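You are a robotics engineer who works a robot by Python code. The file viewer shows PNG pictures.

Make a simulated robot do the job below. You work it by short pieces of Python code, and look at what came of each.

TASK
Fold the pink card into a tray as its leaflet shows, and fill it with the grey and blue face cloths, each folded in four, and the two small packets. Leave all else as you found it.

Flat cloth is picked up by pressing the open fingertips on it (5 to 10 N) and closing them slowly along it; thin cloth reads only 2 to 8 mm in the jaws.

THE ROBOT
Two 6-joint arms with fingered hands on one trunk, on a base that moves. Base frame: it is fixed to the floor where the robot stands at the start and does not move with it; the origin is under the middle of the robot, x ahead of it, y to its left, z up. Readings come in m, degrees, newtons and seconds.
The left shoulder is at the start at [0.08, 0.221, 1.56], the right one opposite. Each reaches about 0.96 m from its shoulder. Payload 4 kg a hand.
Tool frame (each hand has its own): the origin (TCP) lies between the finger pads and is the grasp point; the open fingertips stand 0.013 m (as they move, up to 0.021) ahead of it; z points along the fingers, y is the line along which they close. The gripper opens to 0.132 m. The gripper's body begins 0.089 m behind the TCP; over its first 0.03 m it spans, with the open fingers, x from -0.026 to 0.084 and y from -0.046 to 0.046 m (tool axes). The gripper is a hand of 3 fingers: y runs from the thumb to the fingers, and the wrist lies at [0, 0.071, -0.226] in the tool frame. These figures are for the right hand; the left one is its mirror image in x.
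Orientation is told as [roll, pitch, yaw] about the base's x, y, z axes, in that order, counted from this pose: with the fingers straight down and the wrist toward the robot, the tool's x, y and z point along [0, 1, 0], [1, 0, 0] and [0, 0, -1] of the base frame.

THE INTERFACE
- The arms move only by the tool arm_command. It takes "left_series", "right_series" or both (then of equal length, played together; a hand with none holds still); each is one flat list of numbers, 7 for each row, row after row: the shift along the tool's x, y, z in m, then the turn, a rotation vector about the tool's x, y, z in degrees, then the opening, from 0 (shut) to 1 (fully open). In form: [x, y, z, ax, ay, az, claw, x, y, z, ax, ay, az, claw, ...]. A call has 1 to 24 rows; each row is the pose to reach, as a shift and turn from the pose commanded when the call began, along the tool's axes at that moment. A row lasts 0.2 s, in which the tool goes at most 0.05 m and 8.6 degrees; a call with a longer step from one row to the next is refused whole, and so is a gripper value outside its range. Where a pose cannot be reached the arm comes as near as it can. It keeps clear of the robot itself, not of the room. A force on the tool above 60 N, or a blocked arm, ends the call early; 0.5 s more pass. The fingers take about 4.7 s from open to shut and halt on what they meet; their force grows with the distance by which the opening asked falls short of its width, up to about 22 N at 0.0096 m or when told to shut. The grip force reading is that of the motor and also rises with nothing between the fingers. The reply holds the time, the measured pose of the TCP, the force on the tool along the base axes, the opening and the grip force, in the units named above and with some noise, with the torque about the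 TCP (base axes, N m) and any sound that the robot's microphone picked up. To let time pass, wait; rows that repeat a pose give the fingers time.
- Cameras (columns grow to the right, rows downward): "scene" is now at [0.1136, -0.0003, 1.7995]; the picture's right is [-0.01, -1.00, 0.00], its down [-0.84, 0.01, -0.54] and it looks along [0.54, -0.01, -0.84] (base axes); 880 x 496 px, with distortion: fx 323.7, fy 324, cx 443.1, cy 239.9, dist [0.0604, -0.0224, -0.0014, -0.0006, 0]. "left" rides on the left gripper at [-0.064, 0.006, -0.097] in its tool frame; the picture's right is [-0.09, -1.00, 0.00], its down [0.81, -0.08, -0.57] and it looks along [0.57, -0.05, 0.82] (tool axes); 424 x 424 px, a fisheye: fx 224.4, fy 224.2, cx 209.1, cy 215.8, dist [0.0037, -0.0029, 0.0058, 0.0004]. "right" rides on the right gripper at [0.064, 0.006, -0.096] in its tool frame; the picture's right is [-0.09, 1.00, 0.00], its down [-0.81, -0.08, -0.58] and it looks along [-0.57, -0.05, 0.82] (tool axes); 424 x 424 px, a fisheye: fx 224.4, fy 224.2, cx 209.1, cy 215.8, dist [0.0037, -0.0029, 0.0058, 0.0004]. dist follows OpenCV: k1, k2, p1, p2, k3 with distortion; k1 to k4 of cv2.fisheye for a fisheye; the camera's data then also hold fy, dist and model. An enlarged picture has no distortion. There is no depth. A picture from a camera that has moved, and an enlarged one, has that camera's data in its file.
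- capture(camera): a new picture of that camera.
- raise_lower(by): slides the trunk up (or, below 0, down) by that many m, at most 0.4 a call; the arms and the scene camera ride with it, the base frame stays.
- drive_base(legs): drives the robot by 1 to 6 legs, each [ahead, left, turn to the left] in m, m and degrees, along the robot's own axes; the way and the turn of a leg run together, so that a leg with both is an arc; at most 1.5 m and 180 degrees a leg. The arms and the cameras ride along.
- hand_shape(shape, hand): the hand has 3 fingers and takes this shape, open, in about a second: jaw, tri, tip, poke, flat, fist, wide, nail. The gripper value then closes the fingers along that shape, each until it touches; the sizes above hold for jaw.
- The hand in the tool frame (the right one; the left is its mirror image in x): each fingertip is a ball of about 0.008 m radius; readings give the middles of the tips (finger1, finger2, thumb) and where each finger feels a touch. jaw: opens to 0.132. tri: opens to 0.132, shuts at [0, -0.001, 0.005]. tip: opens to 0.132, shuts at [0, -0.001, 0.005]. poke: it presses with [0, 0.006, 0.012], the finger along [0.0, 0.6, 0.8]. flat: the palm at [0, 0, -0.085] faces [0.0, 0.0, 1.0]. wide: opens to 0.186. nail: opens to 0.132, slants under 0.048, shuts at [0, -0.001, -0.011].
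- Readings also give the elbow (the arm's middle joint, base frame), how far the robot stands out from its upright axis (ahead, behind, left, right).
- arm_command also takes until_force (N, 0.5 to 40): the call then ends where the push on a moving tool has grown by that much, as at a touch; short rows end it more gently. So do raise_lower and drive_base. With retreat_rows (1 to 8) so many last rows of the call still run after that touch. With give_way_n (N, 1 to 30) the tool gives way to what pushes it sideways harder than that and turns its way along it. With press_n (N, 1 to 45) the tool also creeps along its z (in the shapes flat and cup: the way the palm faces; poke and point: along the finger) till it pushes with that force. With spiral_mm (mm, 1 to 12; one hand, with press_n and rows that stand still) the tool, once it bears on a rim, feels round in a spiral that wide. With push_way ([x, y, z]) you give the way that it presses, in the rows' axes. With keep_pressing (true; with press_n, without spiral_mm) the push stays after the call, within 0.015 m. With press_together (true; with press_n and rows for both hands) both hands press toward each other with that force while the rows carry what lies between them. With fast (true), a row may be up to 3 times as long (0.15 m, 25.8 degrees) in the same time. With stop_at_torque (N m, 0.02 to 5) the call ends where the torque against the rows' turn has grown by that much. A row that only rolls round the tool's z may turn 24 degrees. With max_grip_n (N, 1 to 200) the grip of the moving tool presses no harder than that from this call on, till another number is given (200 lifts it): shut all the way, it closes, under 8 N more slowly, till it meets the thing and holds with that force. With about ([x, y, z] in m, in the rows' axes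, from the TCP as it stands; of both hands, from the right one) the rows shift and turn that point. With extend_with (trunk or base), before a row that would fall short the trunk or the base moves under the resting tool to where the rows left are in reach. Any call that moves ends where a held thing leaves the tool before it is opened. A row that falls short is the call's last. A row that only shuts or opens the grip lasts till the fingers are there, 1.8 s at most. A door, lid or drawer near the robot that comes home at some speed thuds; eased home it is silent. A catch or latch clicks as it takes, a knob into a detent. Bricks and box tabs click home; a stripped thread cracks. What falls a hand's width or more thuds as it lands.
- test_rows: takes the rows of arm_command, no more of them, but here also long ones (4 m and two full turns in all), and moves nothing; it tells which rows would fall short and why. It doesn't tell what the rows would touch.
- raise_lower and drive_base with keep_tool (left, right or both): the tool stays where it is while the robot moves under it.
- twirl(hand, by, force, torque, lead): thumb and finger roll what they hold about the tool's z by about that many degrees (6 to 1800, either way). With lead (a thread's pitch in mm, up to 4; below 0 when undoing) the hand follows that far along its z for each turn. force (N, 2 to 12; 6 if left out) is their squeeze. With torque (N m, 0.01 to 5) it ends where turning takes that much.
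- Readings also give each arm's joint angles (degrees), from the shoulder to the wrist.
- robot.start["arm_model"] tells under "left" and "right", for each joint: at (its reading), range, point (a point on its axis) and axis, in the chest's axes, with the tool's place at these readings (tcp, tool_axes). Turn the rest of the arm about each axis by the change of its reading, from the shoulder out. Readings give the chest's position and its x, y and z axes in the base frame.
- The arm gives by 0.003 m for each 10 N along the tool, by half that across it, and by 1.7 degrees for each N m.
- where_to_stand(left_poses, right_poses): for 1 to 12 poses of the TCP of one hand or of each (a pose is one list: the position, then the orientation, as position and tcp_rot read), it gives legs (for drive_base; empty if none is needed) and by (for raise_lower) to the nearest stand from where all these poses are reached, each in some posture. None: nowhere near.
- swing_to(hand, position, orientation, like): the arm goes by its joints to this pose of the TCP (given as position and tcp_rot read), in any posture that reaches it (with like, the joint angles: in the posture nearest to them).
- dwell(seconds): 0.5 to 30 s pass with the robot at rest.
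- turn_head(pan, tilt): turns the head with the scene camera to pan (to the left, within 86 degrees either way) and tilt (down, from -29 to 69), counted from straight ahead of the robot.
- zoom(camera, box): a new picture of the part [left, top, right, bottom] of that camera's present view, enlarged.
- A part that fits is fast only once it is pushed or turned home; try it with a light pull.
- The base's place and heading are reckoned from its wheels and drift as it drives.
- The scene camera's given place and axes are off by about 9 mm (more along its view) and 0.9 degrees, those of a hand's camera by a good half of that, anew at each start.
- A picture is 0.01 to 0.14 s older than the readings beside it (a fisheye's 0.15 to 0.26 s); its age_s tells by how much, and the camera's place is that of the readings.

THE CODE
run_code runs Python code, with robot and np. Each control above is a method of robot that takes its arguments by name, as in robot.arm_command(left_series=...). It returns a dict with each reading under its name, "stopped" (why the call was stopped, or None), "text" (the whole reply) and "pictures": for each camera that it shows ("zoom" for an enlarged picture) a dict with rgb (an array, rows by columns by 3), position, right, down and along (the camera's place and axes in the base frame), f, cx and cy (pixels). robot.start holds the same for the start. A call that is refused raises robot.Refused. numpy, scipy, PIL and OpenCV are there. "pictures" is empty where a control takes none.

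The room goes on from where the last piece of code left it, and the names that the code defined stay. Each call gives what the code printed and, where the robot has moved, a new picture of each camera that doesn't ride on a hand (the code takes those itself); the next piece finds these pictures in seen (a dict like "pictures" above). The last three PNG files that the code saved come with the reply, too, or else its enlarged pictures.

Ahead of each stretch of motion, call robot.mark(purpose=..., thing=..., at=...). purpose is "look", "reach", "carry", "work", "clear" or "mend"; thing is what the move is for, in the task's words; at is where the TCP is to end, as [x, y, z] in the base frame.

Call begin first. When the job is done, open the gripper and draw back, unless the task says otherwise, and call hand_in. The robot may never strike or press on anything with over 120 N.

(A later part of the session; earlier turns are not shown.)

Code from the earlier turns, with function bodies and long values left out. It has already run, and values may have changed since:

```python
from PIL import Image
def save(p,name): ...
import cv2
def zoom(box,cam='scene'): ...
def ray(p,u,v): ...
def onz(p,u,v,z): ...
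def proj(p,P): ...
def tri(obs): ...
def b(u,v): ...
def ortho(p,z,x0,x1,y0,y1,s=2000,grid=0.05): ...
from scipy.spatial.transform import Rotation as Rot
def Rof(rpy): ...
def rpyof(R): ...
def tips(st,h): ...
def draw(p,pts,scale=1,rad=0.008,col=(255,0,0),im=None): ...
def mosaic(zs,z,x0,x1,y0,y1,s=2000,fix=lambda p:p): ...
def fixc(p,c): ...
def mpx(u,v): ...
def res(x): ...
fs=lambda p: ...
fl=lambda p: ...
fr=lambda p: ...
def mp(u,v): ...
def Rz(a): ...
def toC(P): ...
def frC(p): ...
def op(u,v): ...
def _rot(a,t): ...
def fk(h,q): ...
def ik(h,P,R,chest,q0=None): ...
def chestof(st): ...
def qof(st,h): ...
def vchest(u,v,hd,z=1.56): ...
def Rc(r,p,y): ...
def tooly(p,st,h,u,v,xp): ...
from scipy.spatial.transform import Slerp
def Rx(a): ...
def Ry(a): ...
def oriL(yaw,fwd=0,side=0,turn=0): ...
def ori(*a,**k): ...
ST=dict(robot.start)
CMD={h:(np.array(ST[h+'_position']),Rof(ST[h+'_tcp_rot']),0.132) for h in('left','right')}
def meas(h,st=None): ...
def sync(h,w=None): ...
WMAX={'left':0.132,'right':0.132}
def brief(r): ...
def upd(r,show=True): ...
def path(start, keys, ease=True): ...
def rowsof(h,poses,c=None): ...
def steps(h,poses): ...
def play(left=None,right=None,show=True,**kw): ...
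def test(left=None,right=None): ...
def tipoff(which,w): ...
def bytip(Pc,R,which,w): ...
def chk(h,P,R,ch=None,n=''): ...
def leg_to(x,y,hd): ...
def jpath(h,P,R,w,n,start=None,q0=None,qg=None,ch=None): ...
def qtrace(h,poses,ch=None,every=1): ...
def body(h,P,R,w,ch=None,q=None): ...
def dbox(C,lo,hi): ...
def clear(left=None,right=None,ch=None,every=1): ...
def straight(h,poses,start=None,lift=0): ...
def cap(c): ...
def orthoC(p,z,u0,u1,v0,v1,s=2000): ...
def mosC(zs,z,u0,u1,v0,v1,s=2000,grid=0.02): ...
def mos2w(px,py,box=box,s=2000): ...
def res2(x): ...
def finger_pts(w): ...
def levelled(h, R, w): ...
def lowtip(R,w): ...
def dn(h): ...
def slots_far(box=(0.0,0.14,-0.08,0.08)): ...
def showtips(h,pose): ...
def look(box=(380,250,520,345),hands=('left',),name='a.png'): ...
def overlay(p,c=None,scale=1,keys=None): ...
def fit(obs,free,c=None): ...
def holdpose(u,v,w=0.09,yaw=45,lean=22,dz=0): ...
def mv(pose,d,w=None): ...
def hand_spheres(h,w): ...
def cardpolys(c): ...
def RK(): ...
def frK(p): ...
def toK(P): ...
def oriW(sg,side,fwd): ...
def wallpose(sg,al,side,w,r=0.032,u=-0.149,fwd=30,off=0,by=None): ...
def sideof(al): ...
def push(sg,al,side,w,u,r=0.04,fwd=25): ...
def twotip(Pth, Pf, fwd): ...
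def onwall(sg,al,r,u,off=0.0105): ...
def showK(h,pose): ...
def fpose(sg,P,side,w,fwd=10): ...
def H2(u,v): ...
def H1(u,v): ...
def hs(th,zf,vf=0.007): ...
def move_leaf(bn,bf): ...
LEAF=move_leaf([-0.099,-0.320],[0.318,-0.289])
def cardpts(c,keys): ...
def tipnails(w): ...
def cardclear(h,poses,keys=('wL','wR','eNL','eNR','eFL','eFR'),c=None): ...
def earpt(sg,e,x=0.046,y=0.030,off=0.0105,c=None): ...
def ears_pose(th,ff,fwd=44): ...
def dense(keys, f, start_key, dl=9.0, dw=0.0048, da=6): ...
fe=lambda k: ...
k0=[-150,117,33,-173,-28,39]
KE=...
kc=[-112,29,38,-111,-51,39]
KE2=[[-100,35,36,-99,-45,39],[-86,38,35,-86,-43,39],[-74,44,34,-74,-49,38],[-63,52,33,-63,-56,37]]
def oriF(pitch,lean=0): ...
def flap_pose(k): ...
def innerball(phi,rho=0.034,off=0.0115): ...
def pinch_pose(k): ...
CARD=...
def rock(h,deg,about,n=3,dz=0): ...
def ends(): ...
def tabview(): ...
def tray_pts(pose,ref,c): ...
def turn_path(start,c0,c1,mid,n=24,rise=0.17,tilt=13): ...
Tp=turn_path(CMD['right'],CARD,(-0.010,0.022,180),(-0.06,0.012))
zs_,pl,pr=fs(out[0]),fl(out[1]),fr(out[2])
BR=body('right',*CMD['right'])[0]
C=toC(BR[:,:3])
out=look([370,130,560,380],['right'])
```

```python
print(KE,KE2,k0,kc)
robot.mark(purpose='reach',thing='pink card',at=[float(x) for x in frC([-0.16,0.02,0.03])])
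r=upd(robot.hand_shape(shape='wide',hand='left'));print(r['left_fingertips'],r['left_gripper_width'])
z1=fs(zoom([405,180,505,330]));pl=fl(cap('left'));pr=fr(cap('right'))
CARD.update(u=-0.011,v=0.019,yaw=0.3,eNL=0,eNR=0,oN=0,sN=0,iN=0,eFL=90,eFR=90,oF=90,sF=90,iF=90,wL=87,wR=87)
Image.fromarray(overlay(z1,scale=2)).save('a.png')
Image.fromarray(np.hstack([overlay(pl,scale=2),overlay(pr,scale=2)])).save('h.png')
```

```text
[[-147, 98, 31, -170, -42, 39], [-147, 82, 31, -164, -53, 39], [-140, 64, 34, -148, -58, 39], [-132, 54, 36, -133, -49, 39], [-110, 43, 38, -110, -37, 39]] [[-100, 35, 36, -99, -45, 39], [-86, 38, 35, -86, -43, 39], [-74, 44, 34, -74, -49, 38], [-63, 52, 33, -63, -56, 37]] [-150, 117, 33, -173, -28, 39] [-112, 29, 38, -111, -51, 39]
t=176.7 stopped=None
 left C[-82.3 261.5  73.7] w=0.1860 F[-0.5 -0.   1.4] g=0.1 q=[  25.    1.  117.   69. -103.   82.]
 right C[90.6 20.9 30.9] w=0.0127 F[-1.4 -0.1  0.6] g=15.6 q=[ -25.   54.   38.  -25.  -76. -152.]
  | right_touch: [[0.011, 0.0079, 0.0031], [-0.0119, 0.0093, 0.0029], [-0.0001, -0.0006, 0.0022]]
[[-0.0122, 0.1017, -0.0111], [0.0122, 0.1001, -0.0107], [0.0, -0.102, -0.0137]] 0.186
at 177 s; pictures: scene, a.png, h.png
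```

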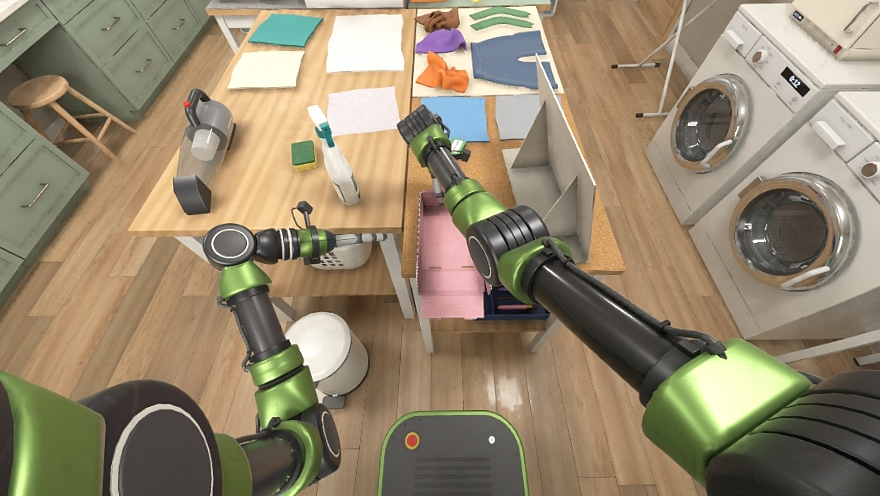

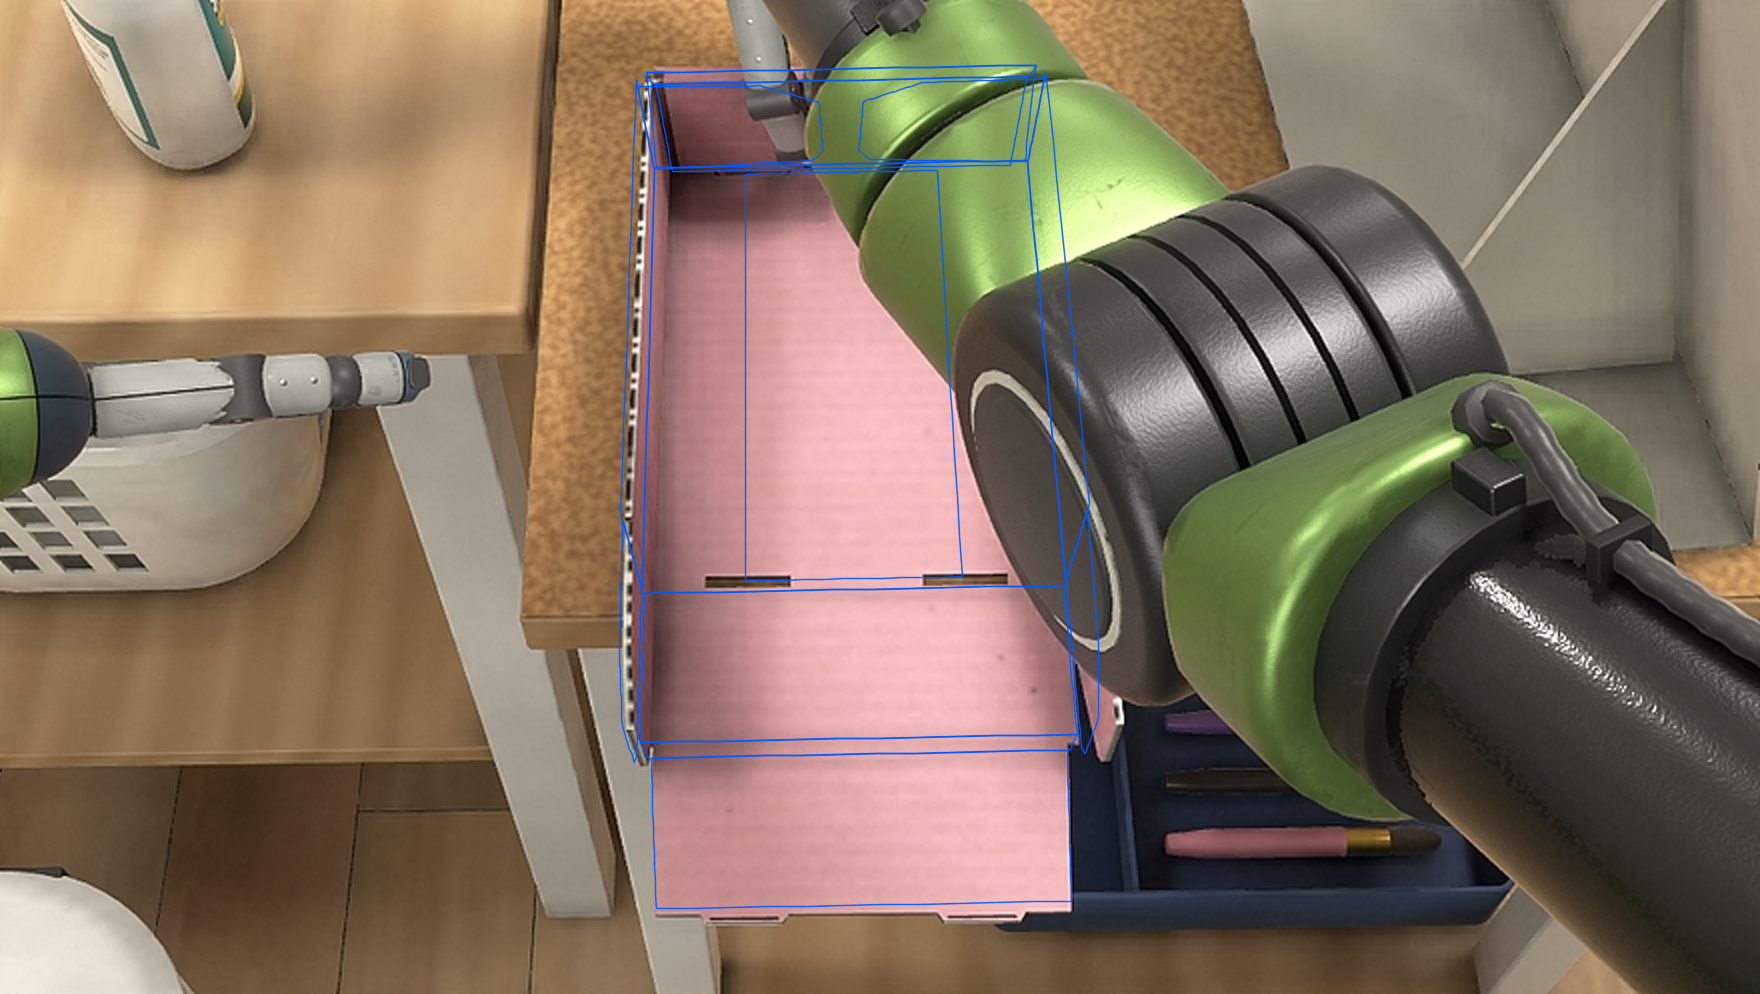

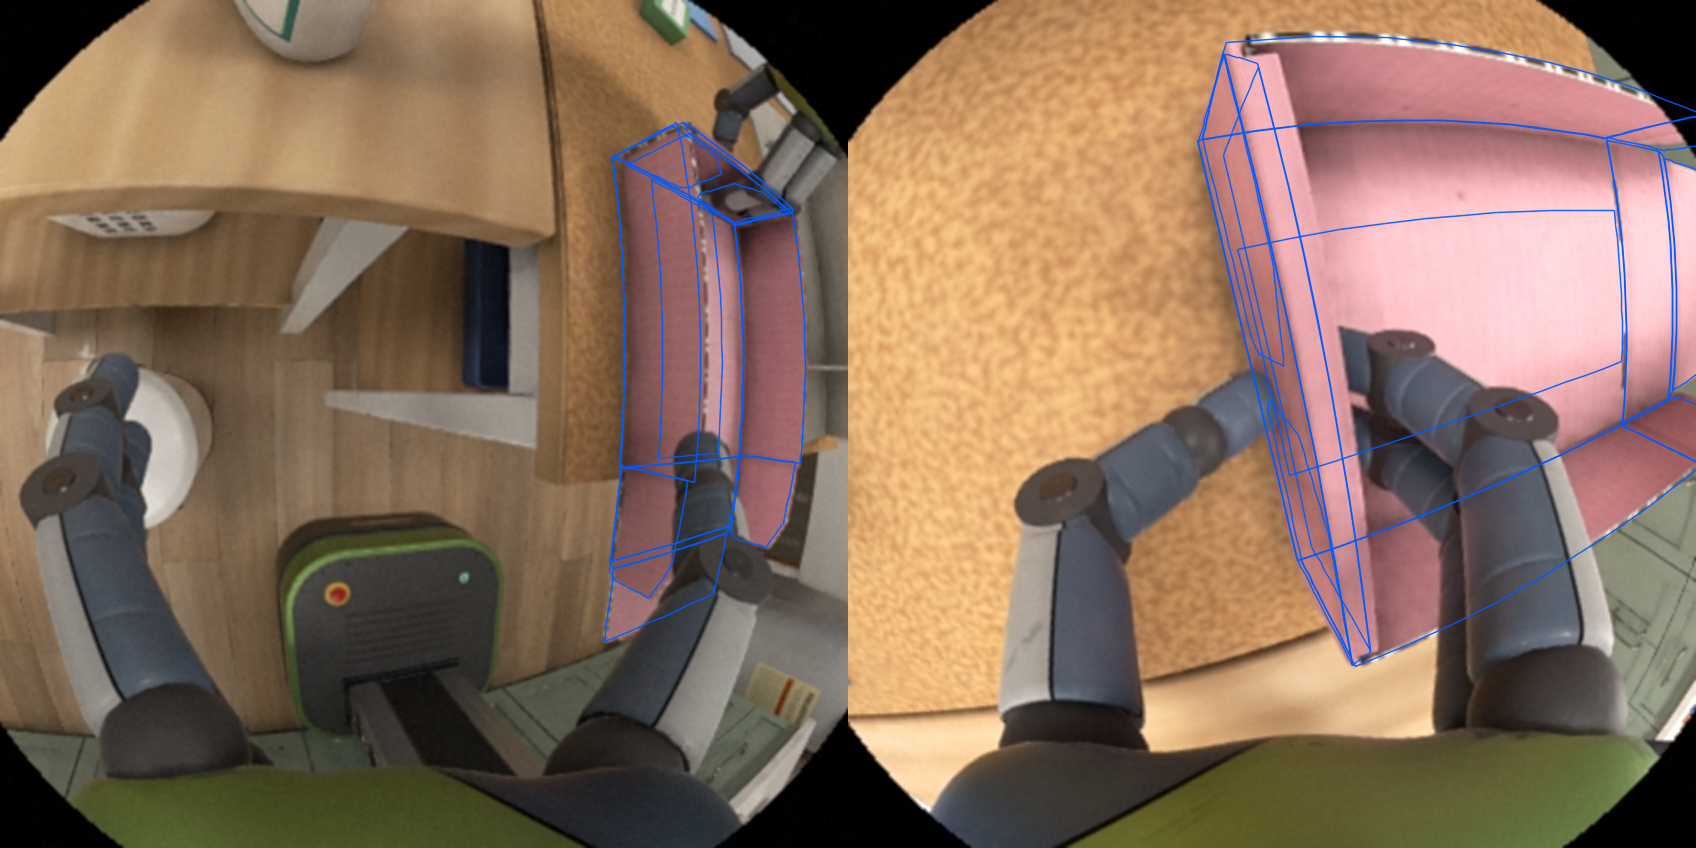

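```python
P_,R_=meas('left')
def toolpt(p,u,v,x):
    o=R_.T@(np.array(p['position'])-P_);d=R_.T@ray(p,u,v);return ((o+d*(x-o[0])/d[0])*1000).round(1)
print('finger',[toolpt(pl,*H1(*q),x) for q,x in(((60,485),-0.022),((85,395),-0.021),((115,372),-0.012))])
print('thumb',[toolpt(pl,*H1(*q),x) for q,x in(((728,565),-0.011),((704,490),-0.005),((700,450),0))])
za=zoom([0,150,150,330],'left');zb=zoom([290,180,424,350],'left')
Image.fromarray(np.hstack([cv2.resize(a['rgb'],(800,800),interpolation=cv2.INTER_CUBIC) for a in(za,zb)])).save('b.png')
```

```text
finger [array([-22. ,  59.6, -58.1]), array([-21. ,  75.5, -28.1]), array([-12. ,  87.1,  -0.9])]
thumb [array([-11. , -64.5, -56.8]), array([ -5. , -78.4, -26.6]), array([  0. , -95.1,  -0.7])]
at 177 s; pictures: b.png
```

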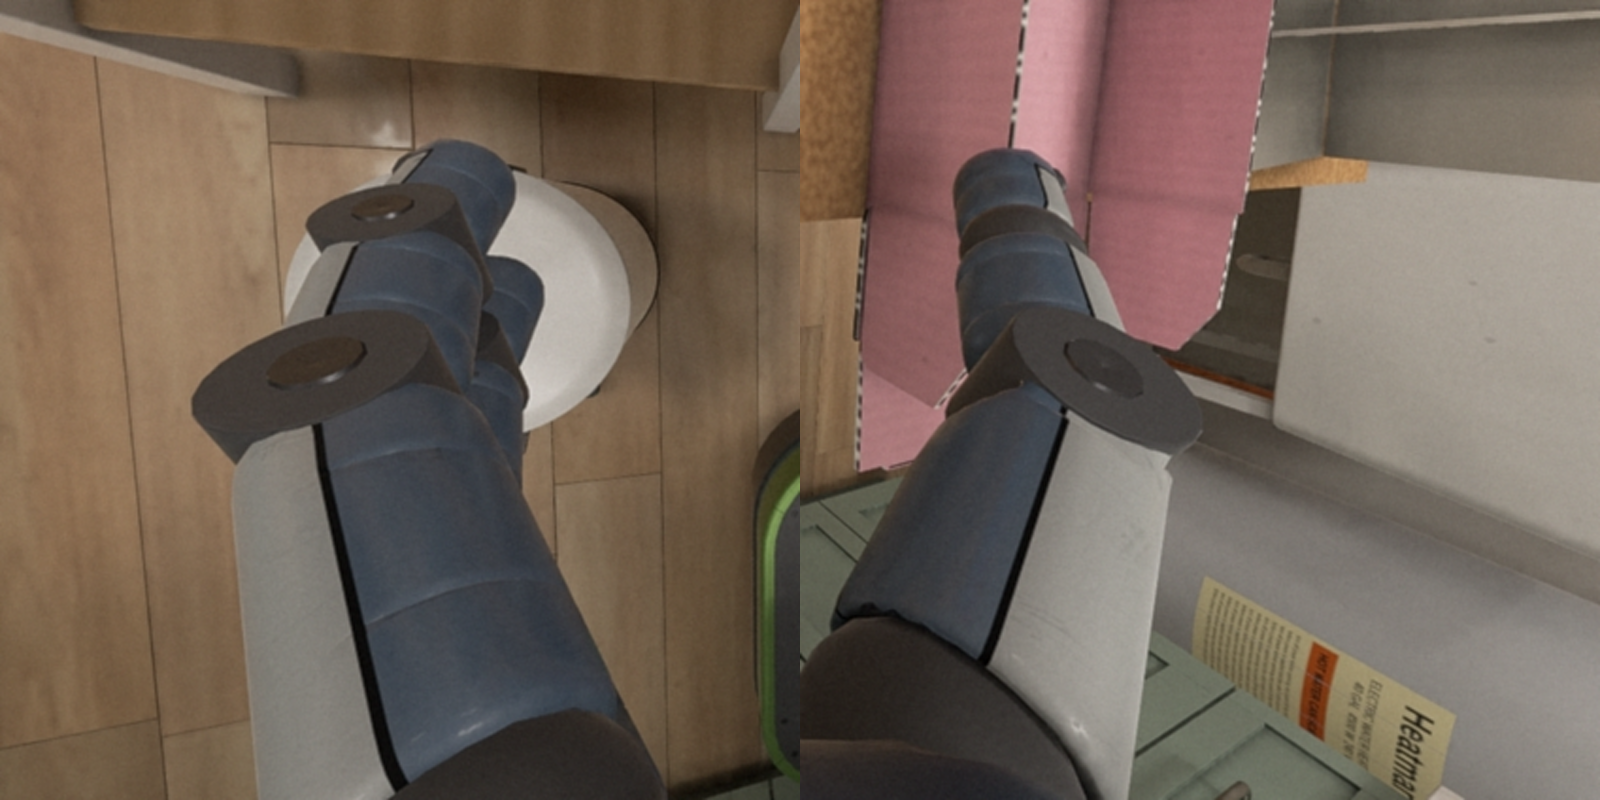

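```python
print(finger_pts(0.132).round(4).tolist(),finger_pts(0.076).round(4).tolist())
pl=fl(cap('left'));print(pl.get('age_s'))
T_=tips(ST,'left')
Image.fromarray(np.hstack([draw(pl,T_,scale=2),cv2.resize(draw(z1,T_,scale=2)[200:624,0:600],(1200,848))])).save('b.png')
```

```text
[[0.027, -0.087], [0.055, -0.053], [0.066, -0.023], [0.074, 0.005]] [[0.027, -0.087], [0.0541, -0.053], [0.0525, -0.0221], [0.046, 0.005]]
0.239
at 177 s; pictures: none, as the robot has not moved
```

View b.png

```text
The path b.png is not an absolute path, it should start with `/`. Maybe you meant /b.png?
```

```python
im=np.hstack([draw(pl,T_,scale=2),cv2.resize(draw(z1,T_,scale=2)[200:624,0:600],(1200,848))]);Image.fromarray(im).save('c.png');print(im.shape,proj(pl,T_)*2)
```

```text
(848, 2048, 3) [[ 60.77566465 386.99228588]
 [ 88.57519855 453.58766466]
 [733.74722831 476.18320618]]
at 177 s; pictures: none, as the robot has not moved
```

```python
obs=[(z1,'slots',2,0,0)]
obs=[(z1,'slots',3,747.5/2-.25,581/2-.25),(z1,'slots',2,965/2-.25,579/2-.25),(z1,'iN',1,655/2,911/2),(z1,'iN',2,1072/2,907/2),(z1,'eNR',3,1118/2,712/2),(z1,'eNR',4,1104/2,758/2),(z1,'eNL',3,630/2,735/2),(z1,'eNL',1,627/2,530/2)]
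c=fit(obs,['u','v','yaw','eNR','eNL','wL']);CARD.update(c)
WMAX['left']=0.186;sync('left',0.186);sync('right',0.0)
def tz(w): return np.interp(w,[0.132,0.148,0.163,0.186],[0,-0.0025,-0.0065,-0.0165])
def few(k,fwd=46):
    P,R,w=ears_pose(k[:3],k[3:6],fwd);return P-R[:,2]*tz(w),R,min(w,0.186)
def ek(e,x,y=0.033,offT=0.0105,offF=0.0105,eR=None,dxf=-0.004):
    return list(np.r_[earpt(-1,e if eR is None else eR,x,y,offT,dict(wL=89,wR=87)),earpt(1,e,x+dxf,y+0.0075,offF,dict(wL=89,wR=87))]*1000)
kstart=[-166,-105,34,-158,98,42]
KW=[ek(8,0.062,dxf=-0.007,eR=5,offT=0.013,offF=0.013),ek(22,0.056,dxf=-0.005),ek(40,0.049),ek(60,0.045,dxf=-0.002),ek(90,0.046,dxf=0),ek(120,0.046,dxf=0),ek(140,0.045,dxf=0),ek(150,0.044,dxf=0)]
print(np.round(KW))
Ps=few(kstart);print(Ps[2])
Ep=dense(KW,few,kstart,dw=0.0055)
Lc=CMD['left']
pre=(Ps[0]-Ps[1][:,2]*0.045,Ps[1],0.186)
via=(frC([-0.175,0.15,0.085]),Slerp([0,1],Rot.from_matrix([Lc[1],Ps[1]]))(0.6).as_matrix(),0.186)
Ap=path(Lc,[(*via,5),(*pre,5),(*Ps,4)])
Rc=CMD['right'];Rp=[Rc]*4+path(Rc,[(*mv(Rc,[0,0,-0.010]),4)])
print(len(Ap),len(Ep));qtrace('left',Ap+Ep,every=4)
def arm_sph(h,pose,ch=None):
    ch=ch or chestof(ST);B,q,e=body(h,*pose,ch);pts=[ch[0]+ch[1]@x for x in fk(h,q)[2]]
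    return np.vstack([B,[list(pts[2]+(pts[1]-pts[2])*t)+[0.075-0.015*min(t*3,1)] for t in np.linspace(0,1,8)]])
BR=arm_sph('right',Rp[-1]);o=[]
for p in Ap+Ep:
    B=arm_sph('left',p);o.append((np.linalg.norm(B[:,None,:3]-BR[None,:,:3],axis=2)-B[:,None,3]-BR[None,:,3]).min()*1000)
print(np.round(o).astype(int))
for p in Ap: print([(toK(p[0]+p[1]@(tipoff(k,p[2])+[0,0,tz(p[2])]))*1000).round().tolist() for k in('thumb','f+','f-')])
test(Ap+Ep,Rp)
```

```text
{'u': np.float64(-12.8), 'v': np.float64(19.2), 'yaw': np.float64(0.6), 'eNR': np.float64(-5.0), 'eNL': np.float64(0.9), 'wL': np.float64(88.8)} [-0.7  1.6 -0.9  0.4  1.   1.1  0.6 -1.   0.1  2.4  0.  -0.8 -0.1 -1.5 -0.1 -2.3]
[[-163.  -88.   33. -156.   85.   40.]
 [-156.  -69.   34. -151.   70.   41.]
 [-144.  -57.   34. -141.   59.   41.]
 [-132.  -47.   35. -131.   48.   41.]
 [-110.  -35.   35. -110.   34.   41.]
 [ -86.  -36.   35.  -86.   35.   41.]
 [ -72.  -44.   35.  -72.   43.   41.]
 [ -67.  -50.   35.  -67.   49.   41.]]
0.185960587310738
14 33
0 [-97. 250.  77.] [  24.   -2.  120.   68. -102.   82.] 0.0 wr [-210.  381.  238.]
4 [-174.  153.   85.] [  3. -23. 140.  50. -81.  82.] 0.0 wr [-315.  251.  247.]
8 [-202.   24.   63.] [-41. -23. 136.   9. -55. 114.] 0.0 wr [-362.   98.  221.]
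12 [-179.   13.   30.] [-41. -20. 128.   9. -51. 112.] 0.0 wr [-342.   82.  187.]
16 [-174.   15.   29.] [-40. -20. 128.  10. -51. 111.] 0.0 wr [-338.   84.  186.]
20 [-177.   17.   34.] [-40. -20. 129.   9. -51. 112.] 0.0 wr [-341.   84.  190.]
24 [-175.   18.   36.] [-40. -20. 129.   8. -51. 113.] 0.0 wr [-339.   85.  192.]
28 [-166.   19.   36.] [-39. -19. 128.   9. -51. 113.] 0.0 wr [-332.   83.  192.]
32 [-155.   18.   37.] [-38. -17. 127.   8. -51. 114.] 0.0 wr [-322.   79.  192.]
36 [-142.   17.   37.] [-38. -15. 125.   6. -51. 116.] 0.0 wr [-312.   74.  191.]
40 [-113.   17.   37.] [-35. -12. 122.   9. -52. 114.] 0.0 wr [-284.   72.  191.]
44 [-92.  18.  37.] [-32.  -9. 120.  13. -53. 109.] 0.0 wr [-261.   75.  192.]
46 [-87.  18.  37.] [-31.  -8. 119.  14. -54. 108.] 0.0 wr [-256.   76.  192.]
[157 153 148 144 137 114  90  69  56  55  61  68  75  78  78  77  76  75  75  74  73  73  72  72  71  71  70  70  69  68  68  67  67  65  64  63  62  61  58  55  52  49  48  48  48  47  47]
[[-94.0, 138.0, 118.0], [-91.0, 329.0, 50.0], [-71.0, 332.0, 62.0]]
[[-118.0, 114.0, 118.0], [-116.0, 308.0, 57.0], [-96.0, 310.0, 70.0]]
[[-140.0, 88.0, 116.0], [-139.0, 285.0, 64.0], [-119.0, 287.0, 77.0]]
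[[-157.0, 63.0, 113.0], [-157.0, 261.0, 68.0], [-138.0, 263.0, 83.0]]
[[-171.0, 36.0, 109.0], [-172.0, 236.0, 72.0], [-154.0, 238.0, 87.0]]
[[-181.0, 6.0, 104.0], [-184.0, 207.0, 73.0], [-165.0, 208.0, 89.0]]
[[-189.0, -32.0, 96.0], [-193.0, 170.0, 71.0], [-175.0, 171.0, 87.0]]
[[-195.0, -68.0, 85.0], [-201.0, 134.0, 66.0], [-183.0, 135.0, 82.0]]
[[-199.0, -95.0, 74.0], [-205.0, 108.0, 60.0], [-188.0, 108.0, 77.0]]
[[-199.0, -106.0, 64.0], [-207.0, 97.0, 54.0], [-190.0, 97.0, 72.0]]
[[-195.0, -108.0, 57.0], [-203.0, 95.0, 47.0], [-186.0, 95.0, 64.0]]
[[-187.0, -108.0, 48.0], [-195.0, 95.0, 38.0], [-179.0, 95.0, 56.0]]
[[-175.0, -107.0, 39.0], [-183.0, 96.0, 29.0], [-166.0, 96.0, 47.0]]
[[-166.0, -105.0, 34.0], [-174.0, 98.0, 24.0], [-158.0, 98.0, 42.0]]
left [0.038 3.162]
right [0.003 0.   ]
every row is in reach
left fingertips at the last pose, as now bent (base frame): [[0.635, 0.526, 0.894], [0.618, 0.526, 0.877], [0.602, 0.324, 0.891]]
right fingertips at the last pose, as now bent (base frame): [[0.782, 0.382, 0.865], [0.787, 0.405, 0.859], [0.805, 0.388, 0.861]]
at 177 s; pictures: scene
```

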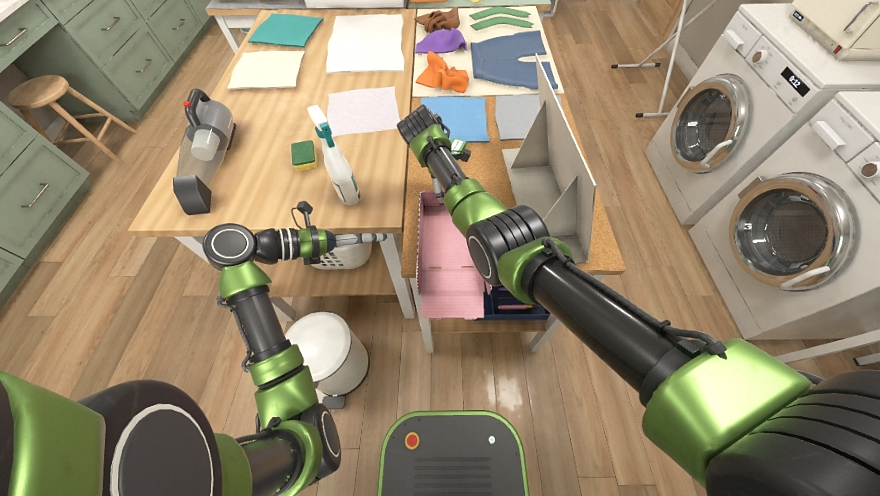

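```python
robot.mark(purpose='reach',thing='pink card',at=[float(x) for x in Ps[0]])
r=play(Ap,Rp)
print((toK(tips(ST,'left'))*1000).round())
out=look([405,200,505,330],['left','right'])
```

```text
t=180.0 stopped=None
 left C[-170.7   14.8   25. ] w=0.1852 F[-1.5  0.5  1.2] g=0.2 q=[-40. -20. 127.  10. -50. 111.]
 right C[91.2 20.1 26.3] w=0.0130 F[-3.7 -0.8 11.9] g=21.8 q=[ -25.   55.   34.  -25.  -74. -151.]
  | right_touch: [[0.0105, 0.0083, 0.0031], [-0.012, 0.0104, 0.0031], [-0.0003, 0.0001, 0.0008]]
  | left joints allow a turn about the tool's z of: [90.0, -30.0]
  | right joints allow a turn about the tool's z of: [10.0, -10.0]
[[-158.   98.   41.]
 [-176.  100.   25.]
 [-168. -106.   36.]]
at 180 s; pictures: scene, a.png, h.png
```

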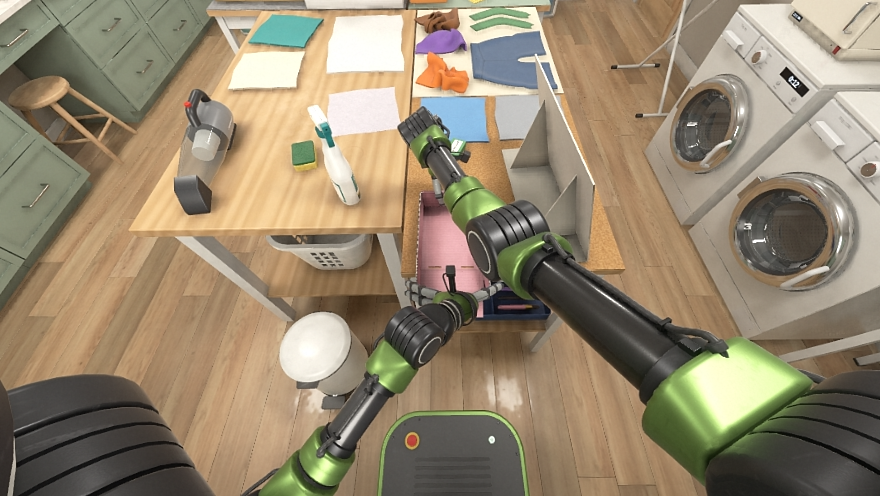

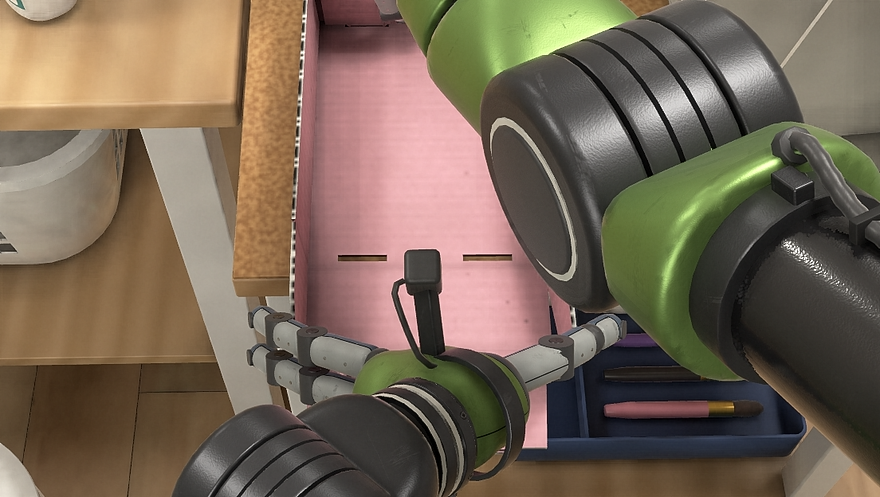

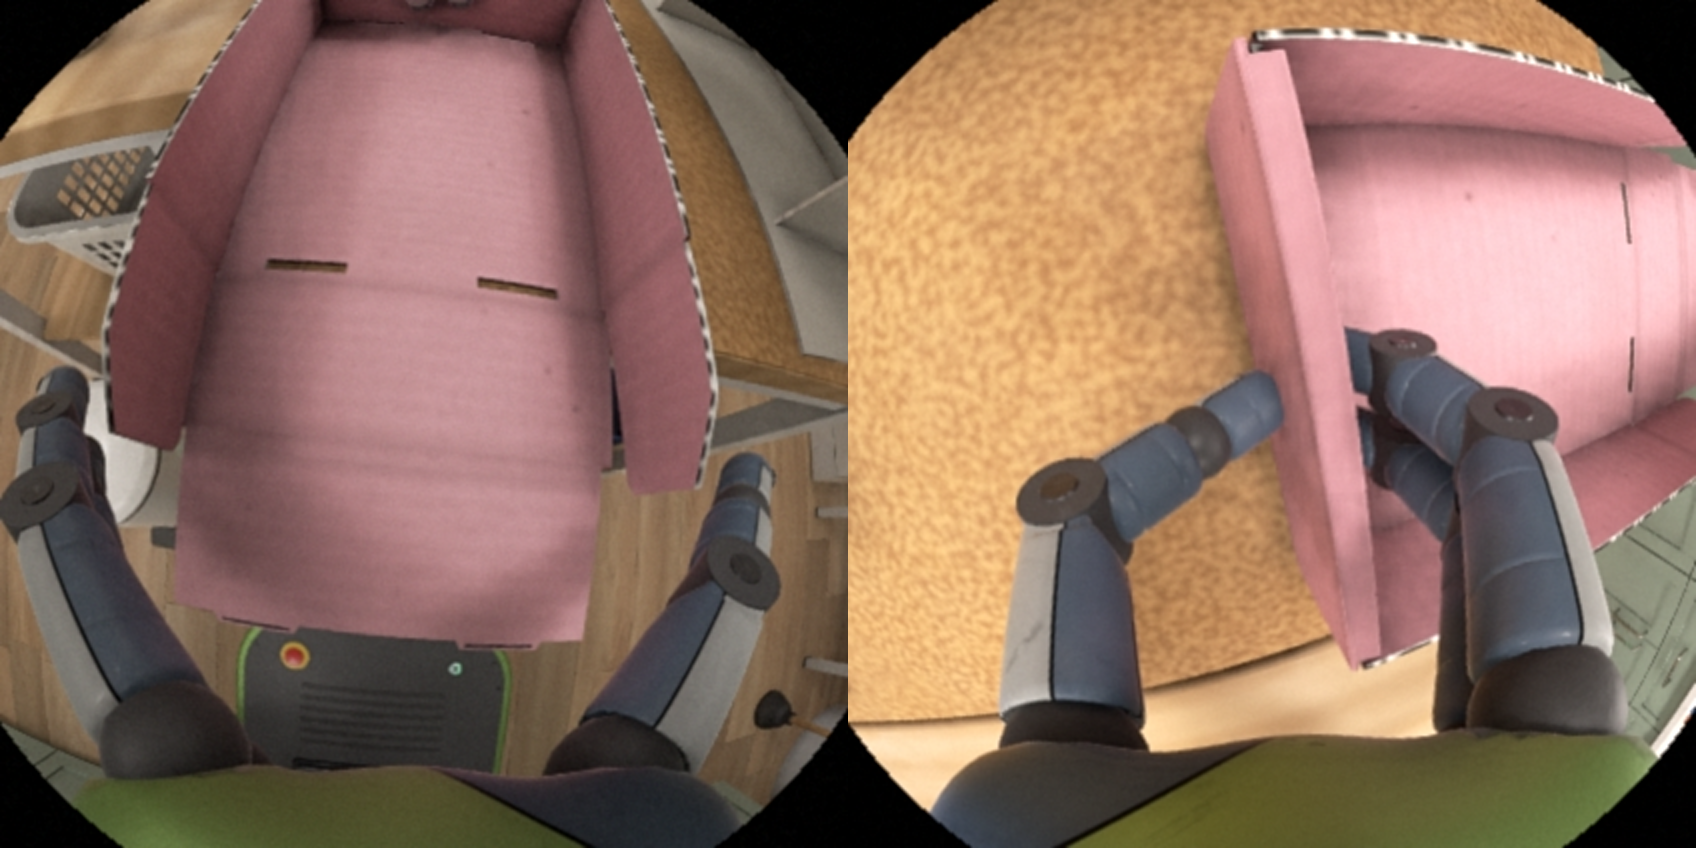

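```python
zs_,pl,pr=fs(out[0]),fl(out[1]),fr(out[2])
obs=[(zs_,'slots',3,362,258),(zs_,'slots',2,487,257.5),(pl,'slots',3,*H1(307,265)),(pl,'slots',2,*H1(517,288)),(pl,'iN',1,*H1(175,603)),(pl,'iN',2,*H1(583,639)),(pl,'eNL',3,*H1(112,432)),(pl,'eNR',3,*H1(698,487)),(pl,'eNR',1,*H1(688,238))]
c=fit(obs,['u','v','yaw','z','eNR','eNL','wR'],dict(CARD,z=0))
Image.fromarray(overlay(pl,c,scale=2)).save('h.png')
```

```text
{'u': np.float64(-11.4), 'v': np.float64(17.0), 'yaw': np.float64(-0.2), 'z': np.float64(-0.3), 'eNR': np.float64(-6.1), 'eNL': np.float64(1.6), 'wR': np.float64(88.5)} [ 0.6 -0.6  0.5 -1.2 -1.2  0.6  0.4  0.1 -0.3 -0.4  0.  -0.5 -0.1  0.7  0.   0.2 -0.3  0.9]
at 180 s; pictures: h.png
```

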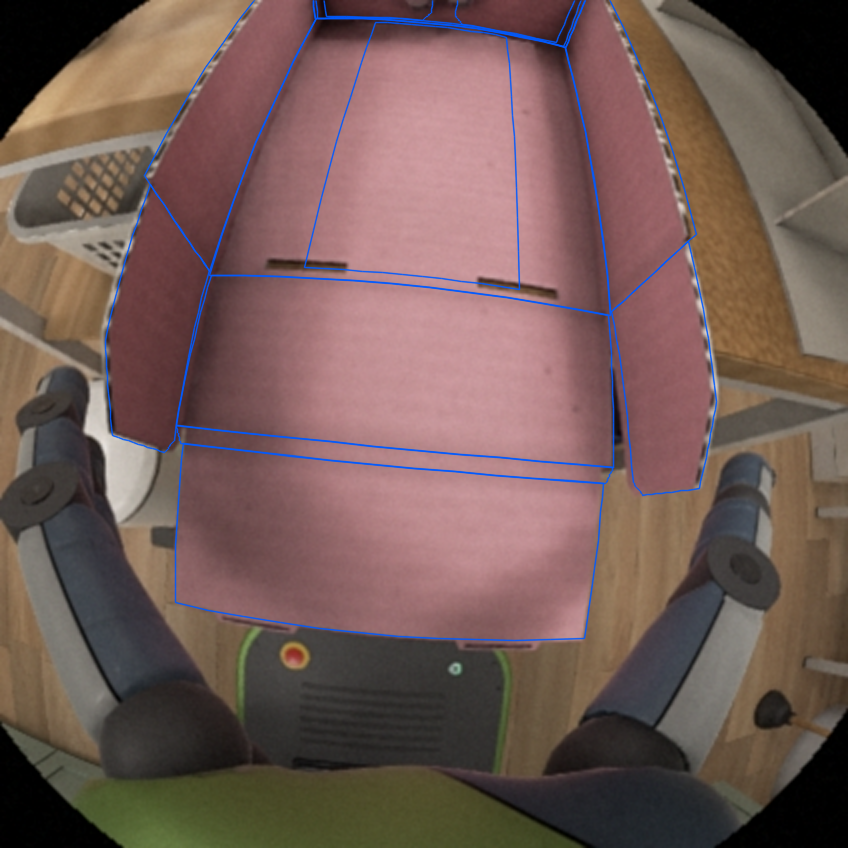

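```python
c.pop('z');CARD.update(c)
Tn=toK(tips(ST,'left'))*1000;print(Tn.round())
kstart=list(np.r_[Tn[2],Tn[0]]);kstart=[-168,-105,35,-159,98,42]
KW=[[-161,-88,33,-154,85,40],[-154,-69,34,-149,70,41],[-143,-57,34,-140,59,41],[-132,-47,35,-131,48,41],[-110,-36,35,-110,35,40]]
KW2=[[-86,-38,35,-86,37,39],[-73,-46,34,-73,45,38],[-64,-54,34,-64,53,38],[-60,-61,34,-60,60,38]]
Ep=dense(KW,few,kstart,dw=0.0055)
print(len(Ep),steps('left',Ep))
robot.mark(purpose='work',thing='pink card',at=[float(x) for x in few(KW2[-1])[0]])
r=play(Ep,None)
print((toK(tips(ST,'left'))*1000).round(),ST['left_fingertips'])
out=look([405,200,505,330],['left','right'])
```

```text
[[-161.   98.   41.]
 [-179.  100.   25.]
 [-168. -106.   36.]]
25 (np.float64(0.005498170776944805), np.float64(1.0484341091964557))
t=183.5 stopped=None
 left C[-169.8   18.1   35.9] w=0.1202 F[-0.8 -0.3  1. ] g=0.1 q=[-39. -20. 129.  11. -52. 110.]
 right C[91.2 20.1 26.3] w=0.0132 F[-4.  -0.5 12. ] g=21.8 q=[ -25.   55.   34.  -25.  -74. -151.]
  | left_touch: [-, -, [-0.0021, -0.062, 0.0045]]
  | right_touch: [[0.0105, 0.0082, 0.0035], [-0.0121, 0.0089, 0.0029], [-0.0001, -0.0004, 0.0012]]
  | left joints allow a turn about the tool's z of: [90.0, -30.0]
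t=186.7 stopped=None
 left C[-128.9   16.5   36.1] w=0.0525 F[-3.   1.9  1.8] g=0.1 q=[-36. -14. 124.   8. -51. 115.]
 right C[91.6 20.2 26.3] w=0.0135 F[-2.5 -0.5 11.5] g=22.0 q=[ -25.   55.   34.  -25.  -74. -151.]
  | left_touch: [[-0.0165, 0.0334, 0.0135], -, [-0.005, -0.0375, 0.0137]]
  | right_touch: [[0.0109, 0.008, 0.0036], [-0.0121, 0.0088, 0.0029], [0.0005, -0.0003, 0.001]]
  | left joints allow a turn about the tool's z of: [70.0, -30.0]
[[-110.   33.   40.]
 [-126.   32.   22.]
 [-110.  -35.   35.]] [[-0.0119, 0.0329, 0.0043], [0.0123, 0.0342, 0.0056], [-0.0002, -0.0343, 0.0043]]
at 187 s; pictures: scene, a.png, h.png
```

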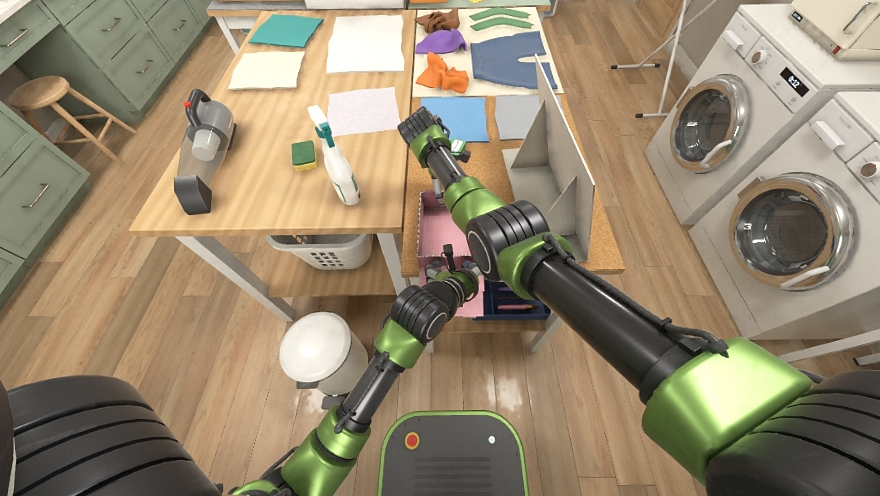

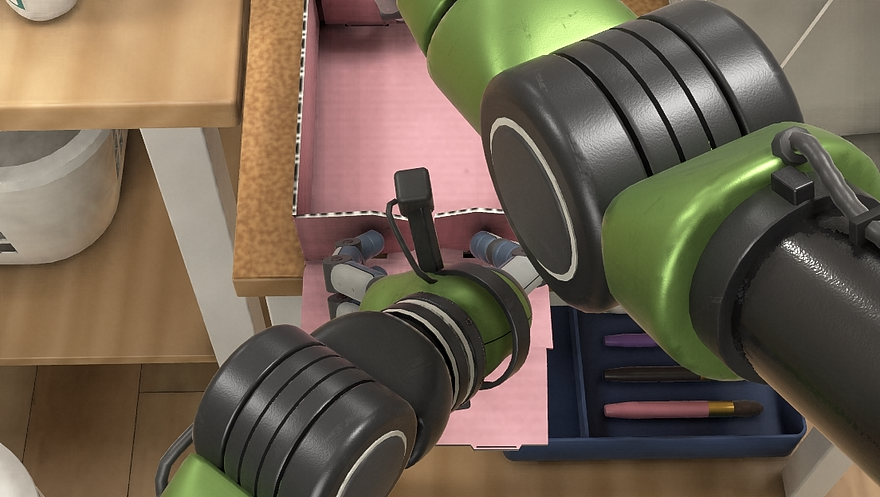

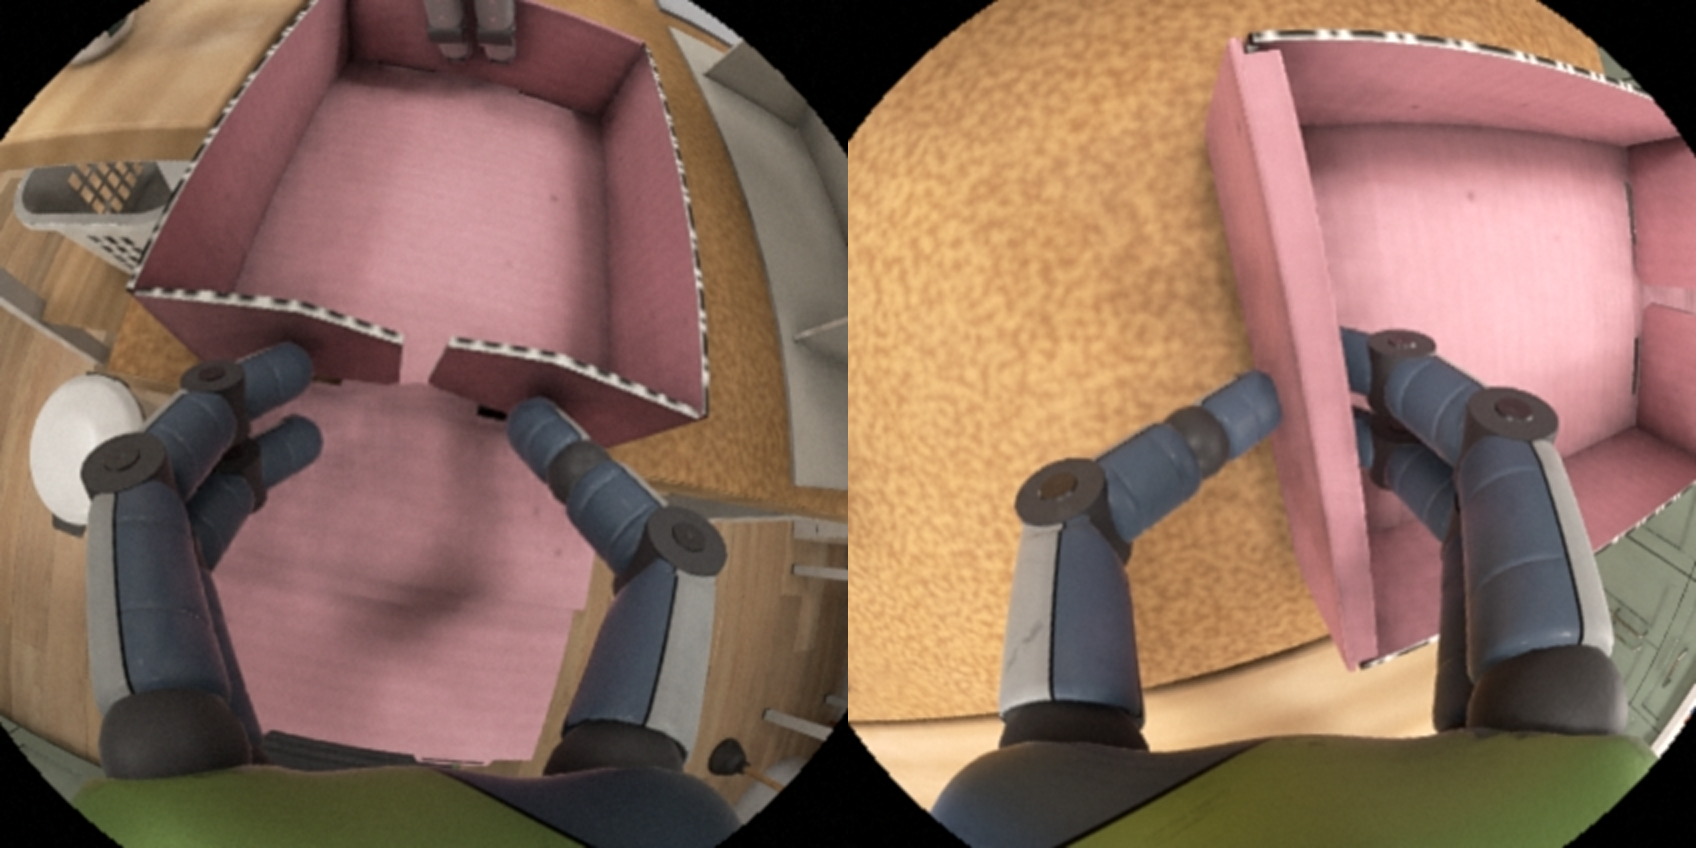

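```python
CARD['u']+=0.0025
Ep=dense(KW2,few,[-112.5,-36,35,-112.5,35,40],dw=0.005)
print(len(Ep),steps('left',Ep))
r=play(Ep,None)
print((toK(tips(ST,'left'))*1000).round(),ST['left_fingertips'])
out=look([405,200,505,330],['left','right'])
```

```text
13 (np.float64(0.008469297897102549), np.float64(0.41095079214833213))
t=189.9 stopped=None
 left C[-75.8  16.   34.3] w=0.1003 F[-1.8  0.   1.5] g=3.7 q=[-30.  -8. 118.  18. -54. 103.]
 right C[91.7 20.1 26.3] w=0.0138 F[-2.6 -0.1 11.3] g=21.8 q=[ -25.   55.   34.  -25.  -74. -151.]
  | left_touch: [[-0.013, 0.0707, -0.0129], -, [-0.0031, -0.0637, 0.0053]]
  | right_touch: [[0.0103, 0.0086, 0.0023], [-0.0123, 0.0085, 0.0025], [0.0009, -0.0011, 0.0016]]
  | left joints allow a turn about the tool's z of: [60.0, -40.0]
[[-57.  56.  36.]
 [-75.  54.  20.]
 [-59. -55.  33.]] [[-0.012, 0.056, 0.007], [0.0117, 0.0557, 0.0058], [-0.0003, -0.0545, 0.0052]]
at 190 s; pictures: scene, a.png, h.png
```

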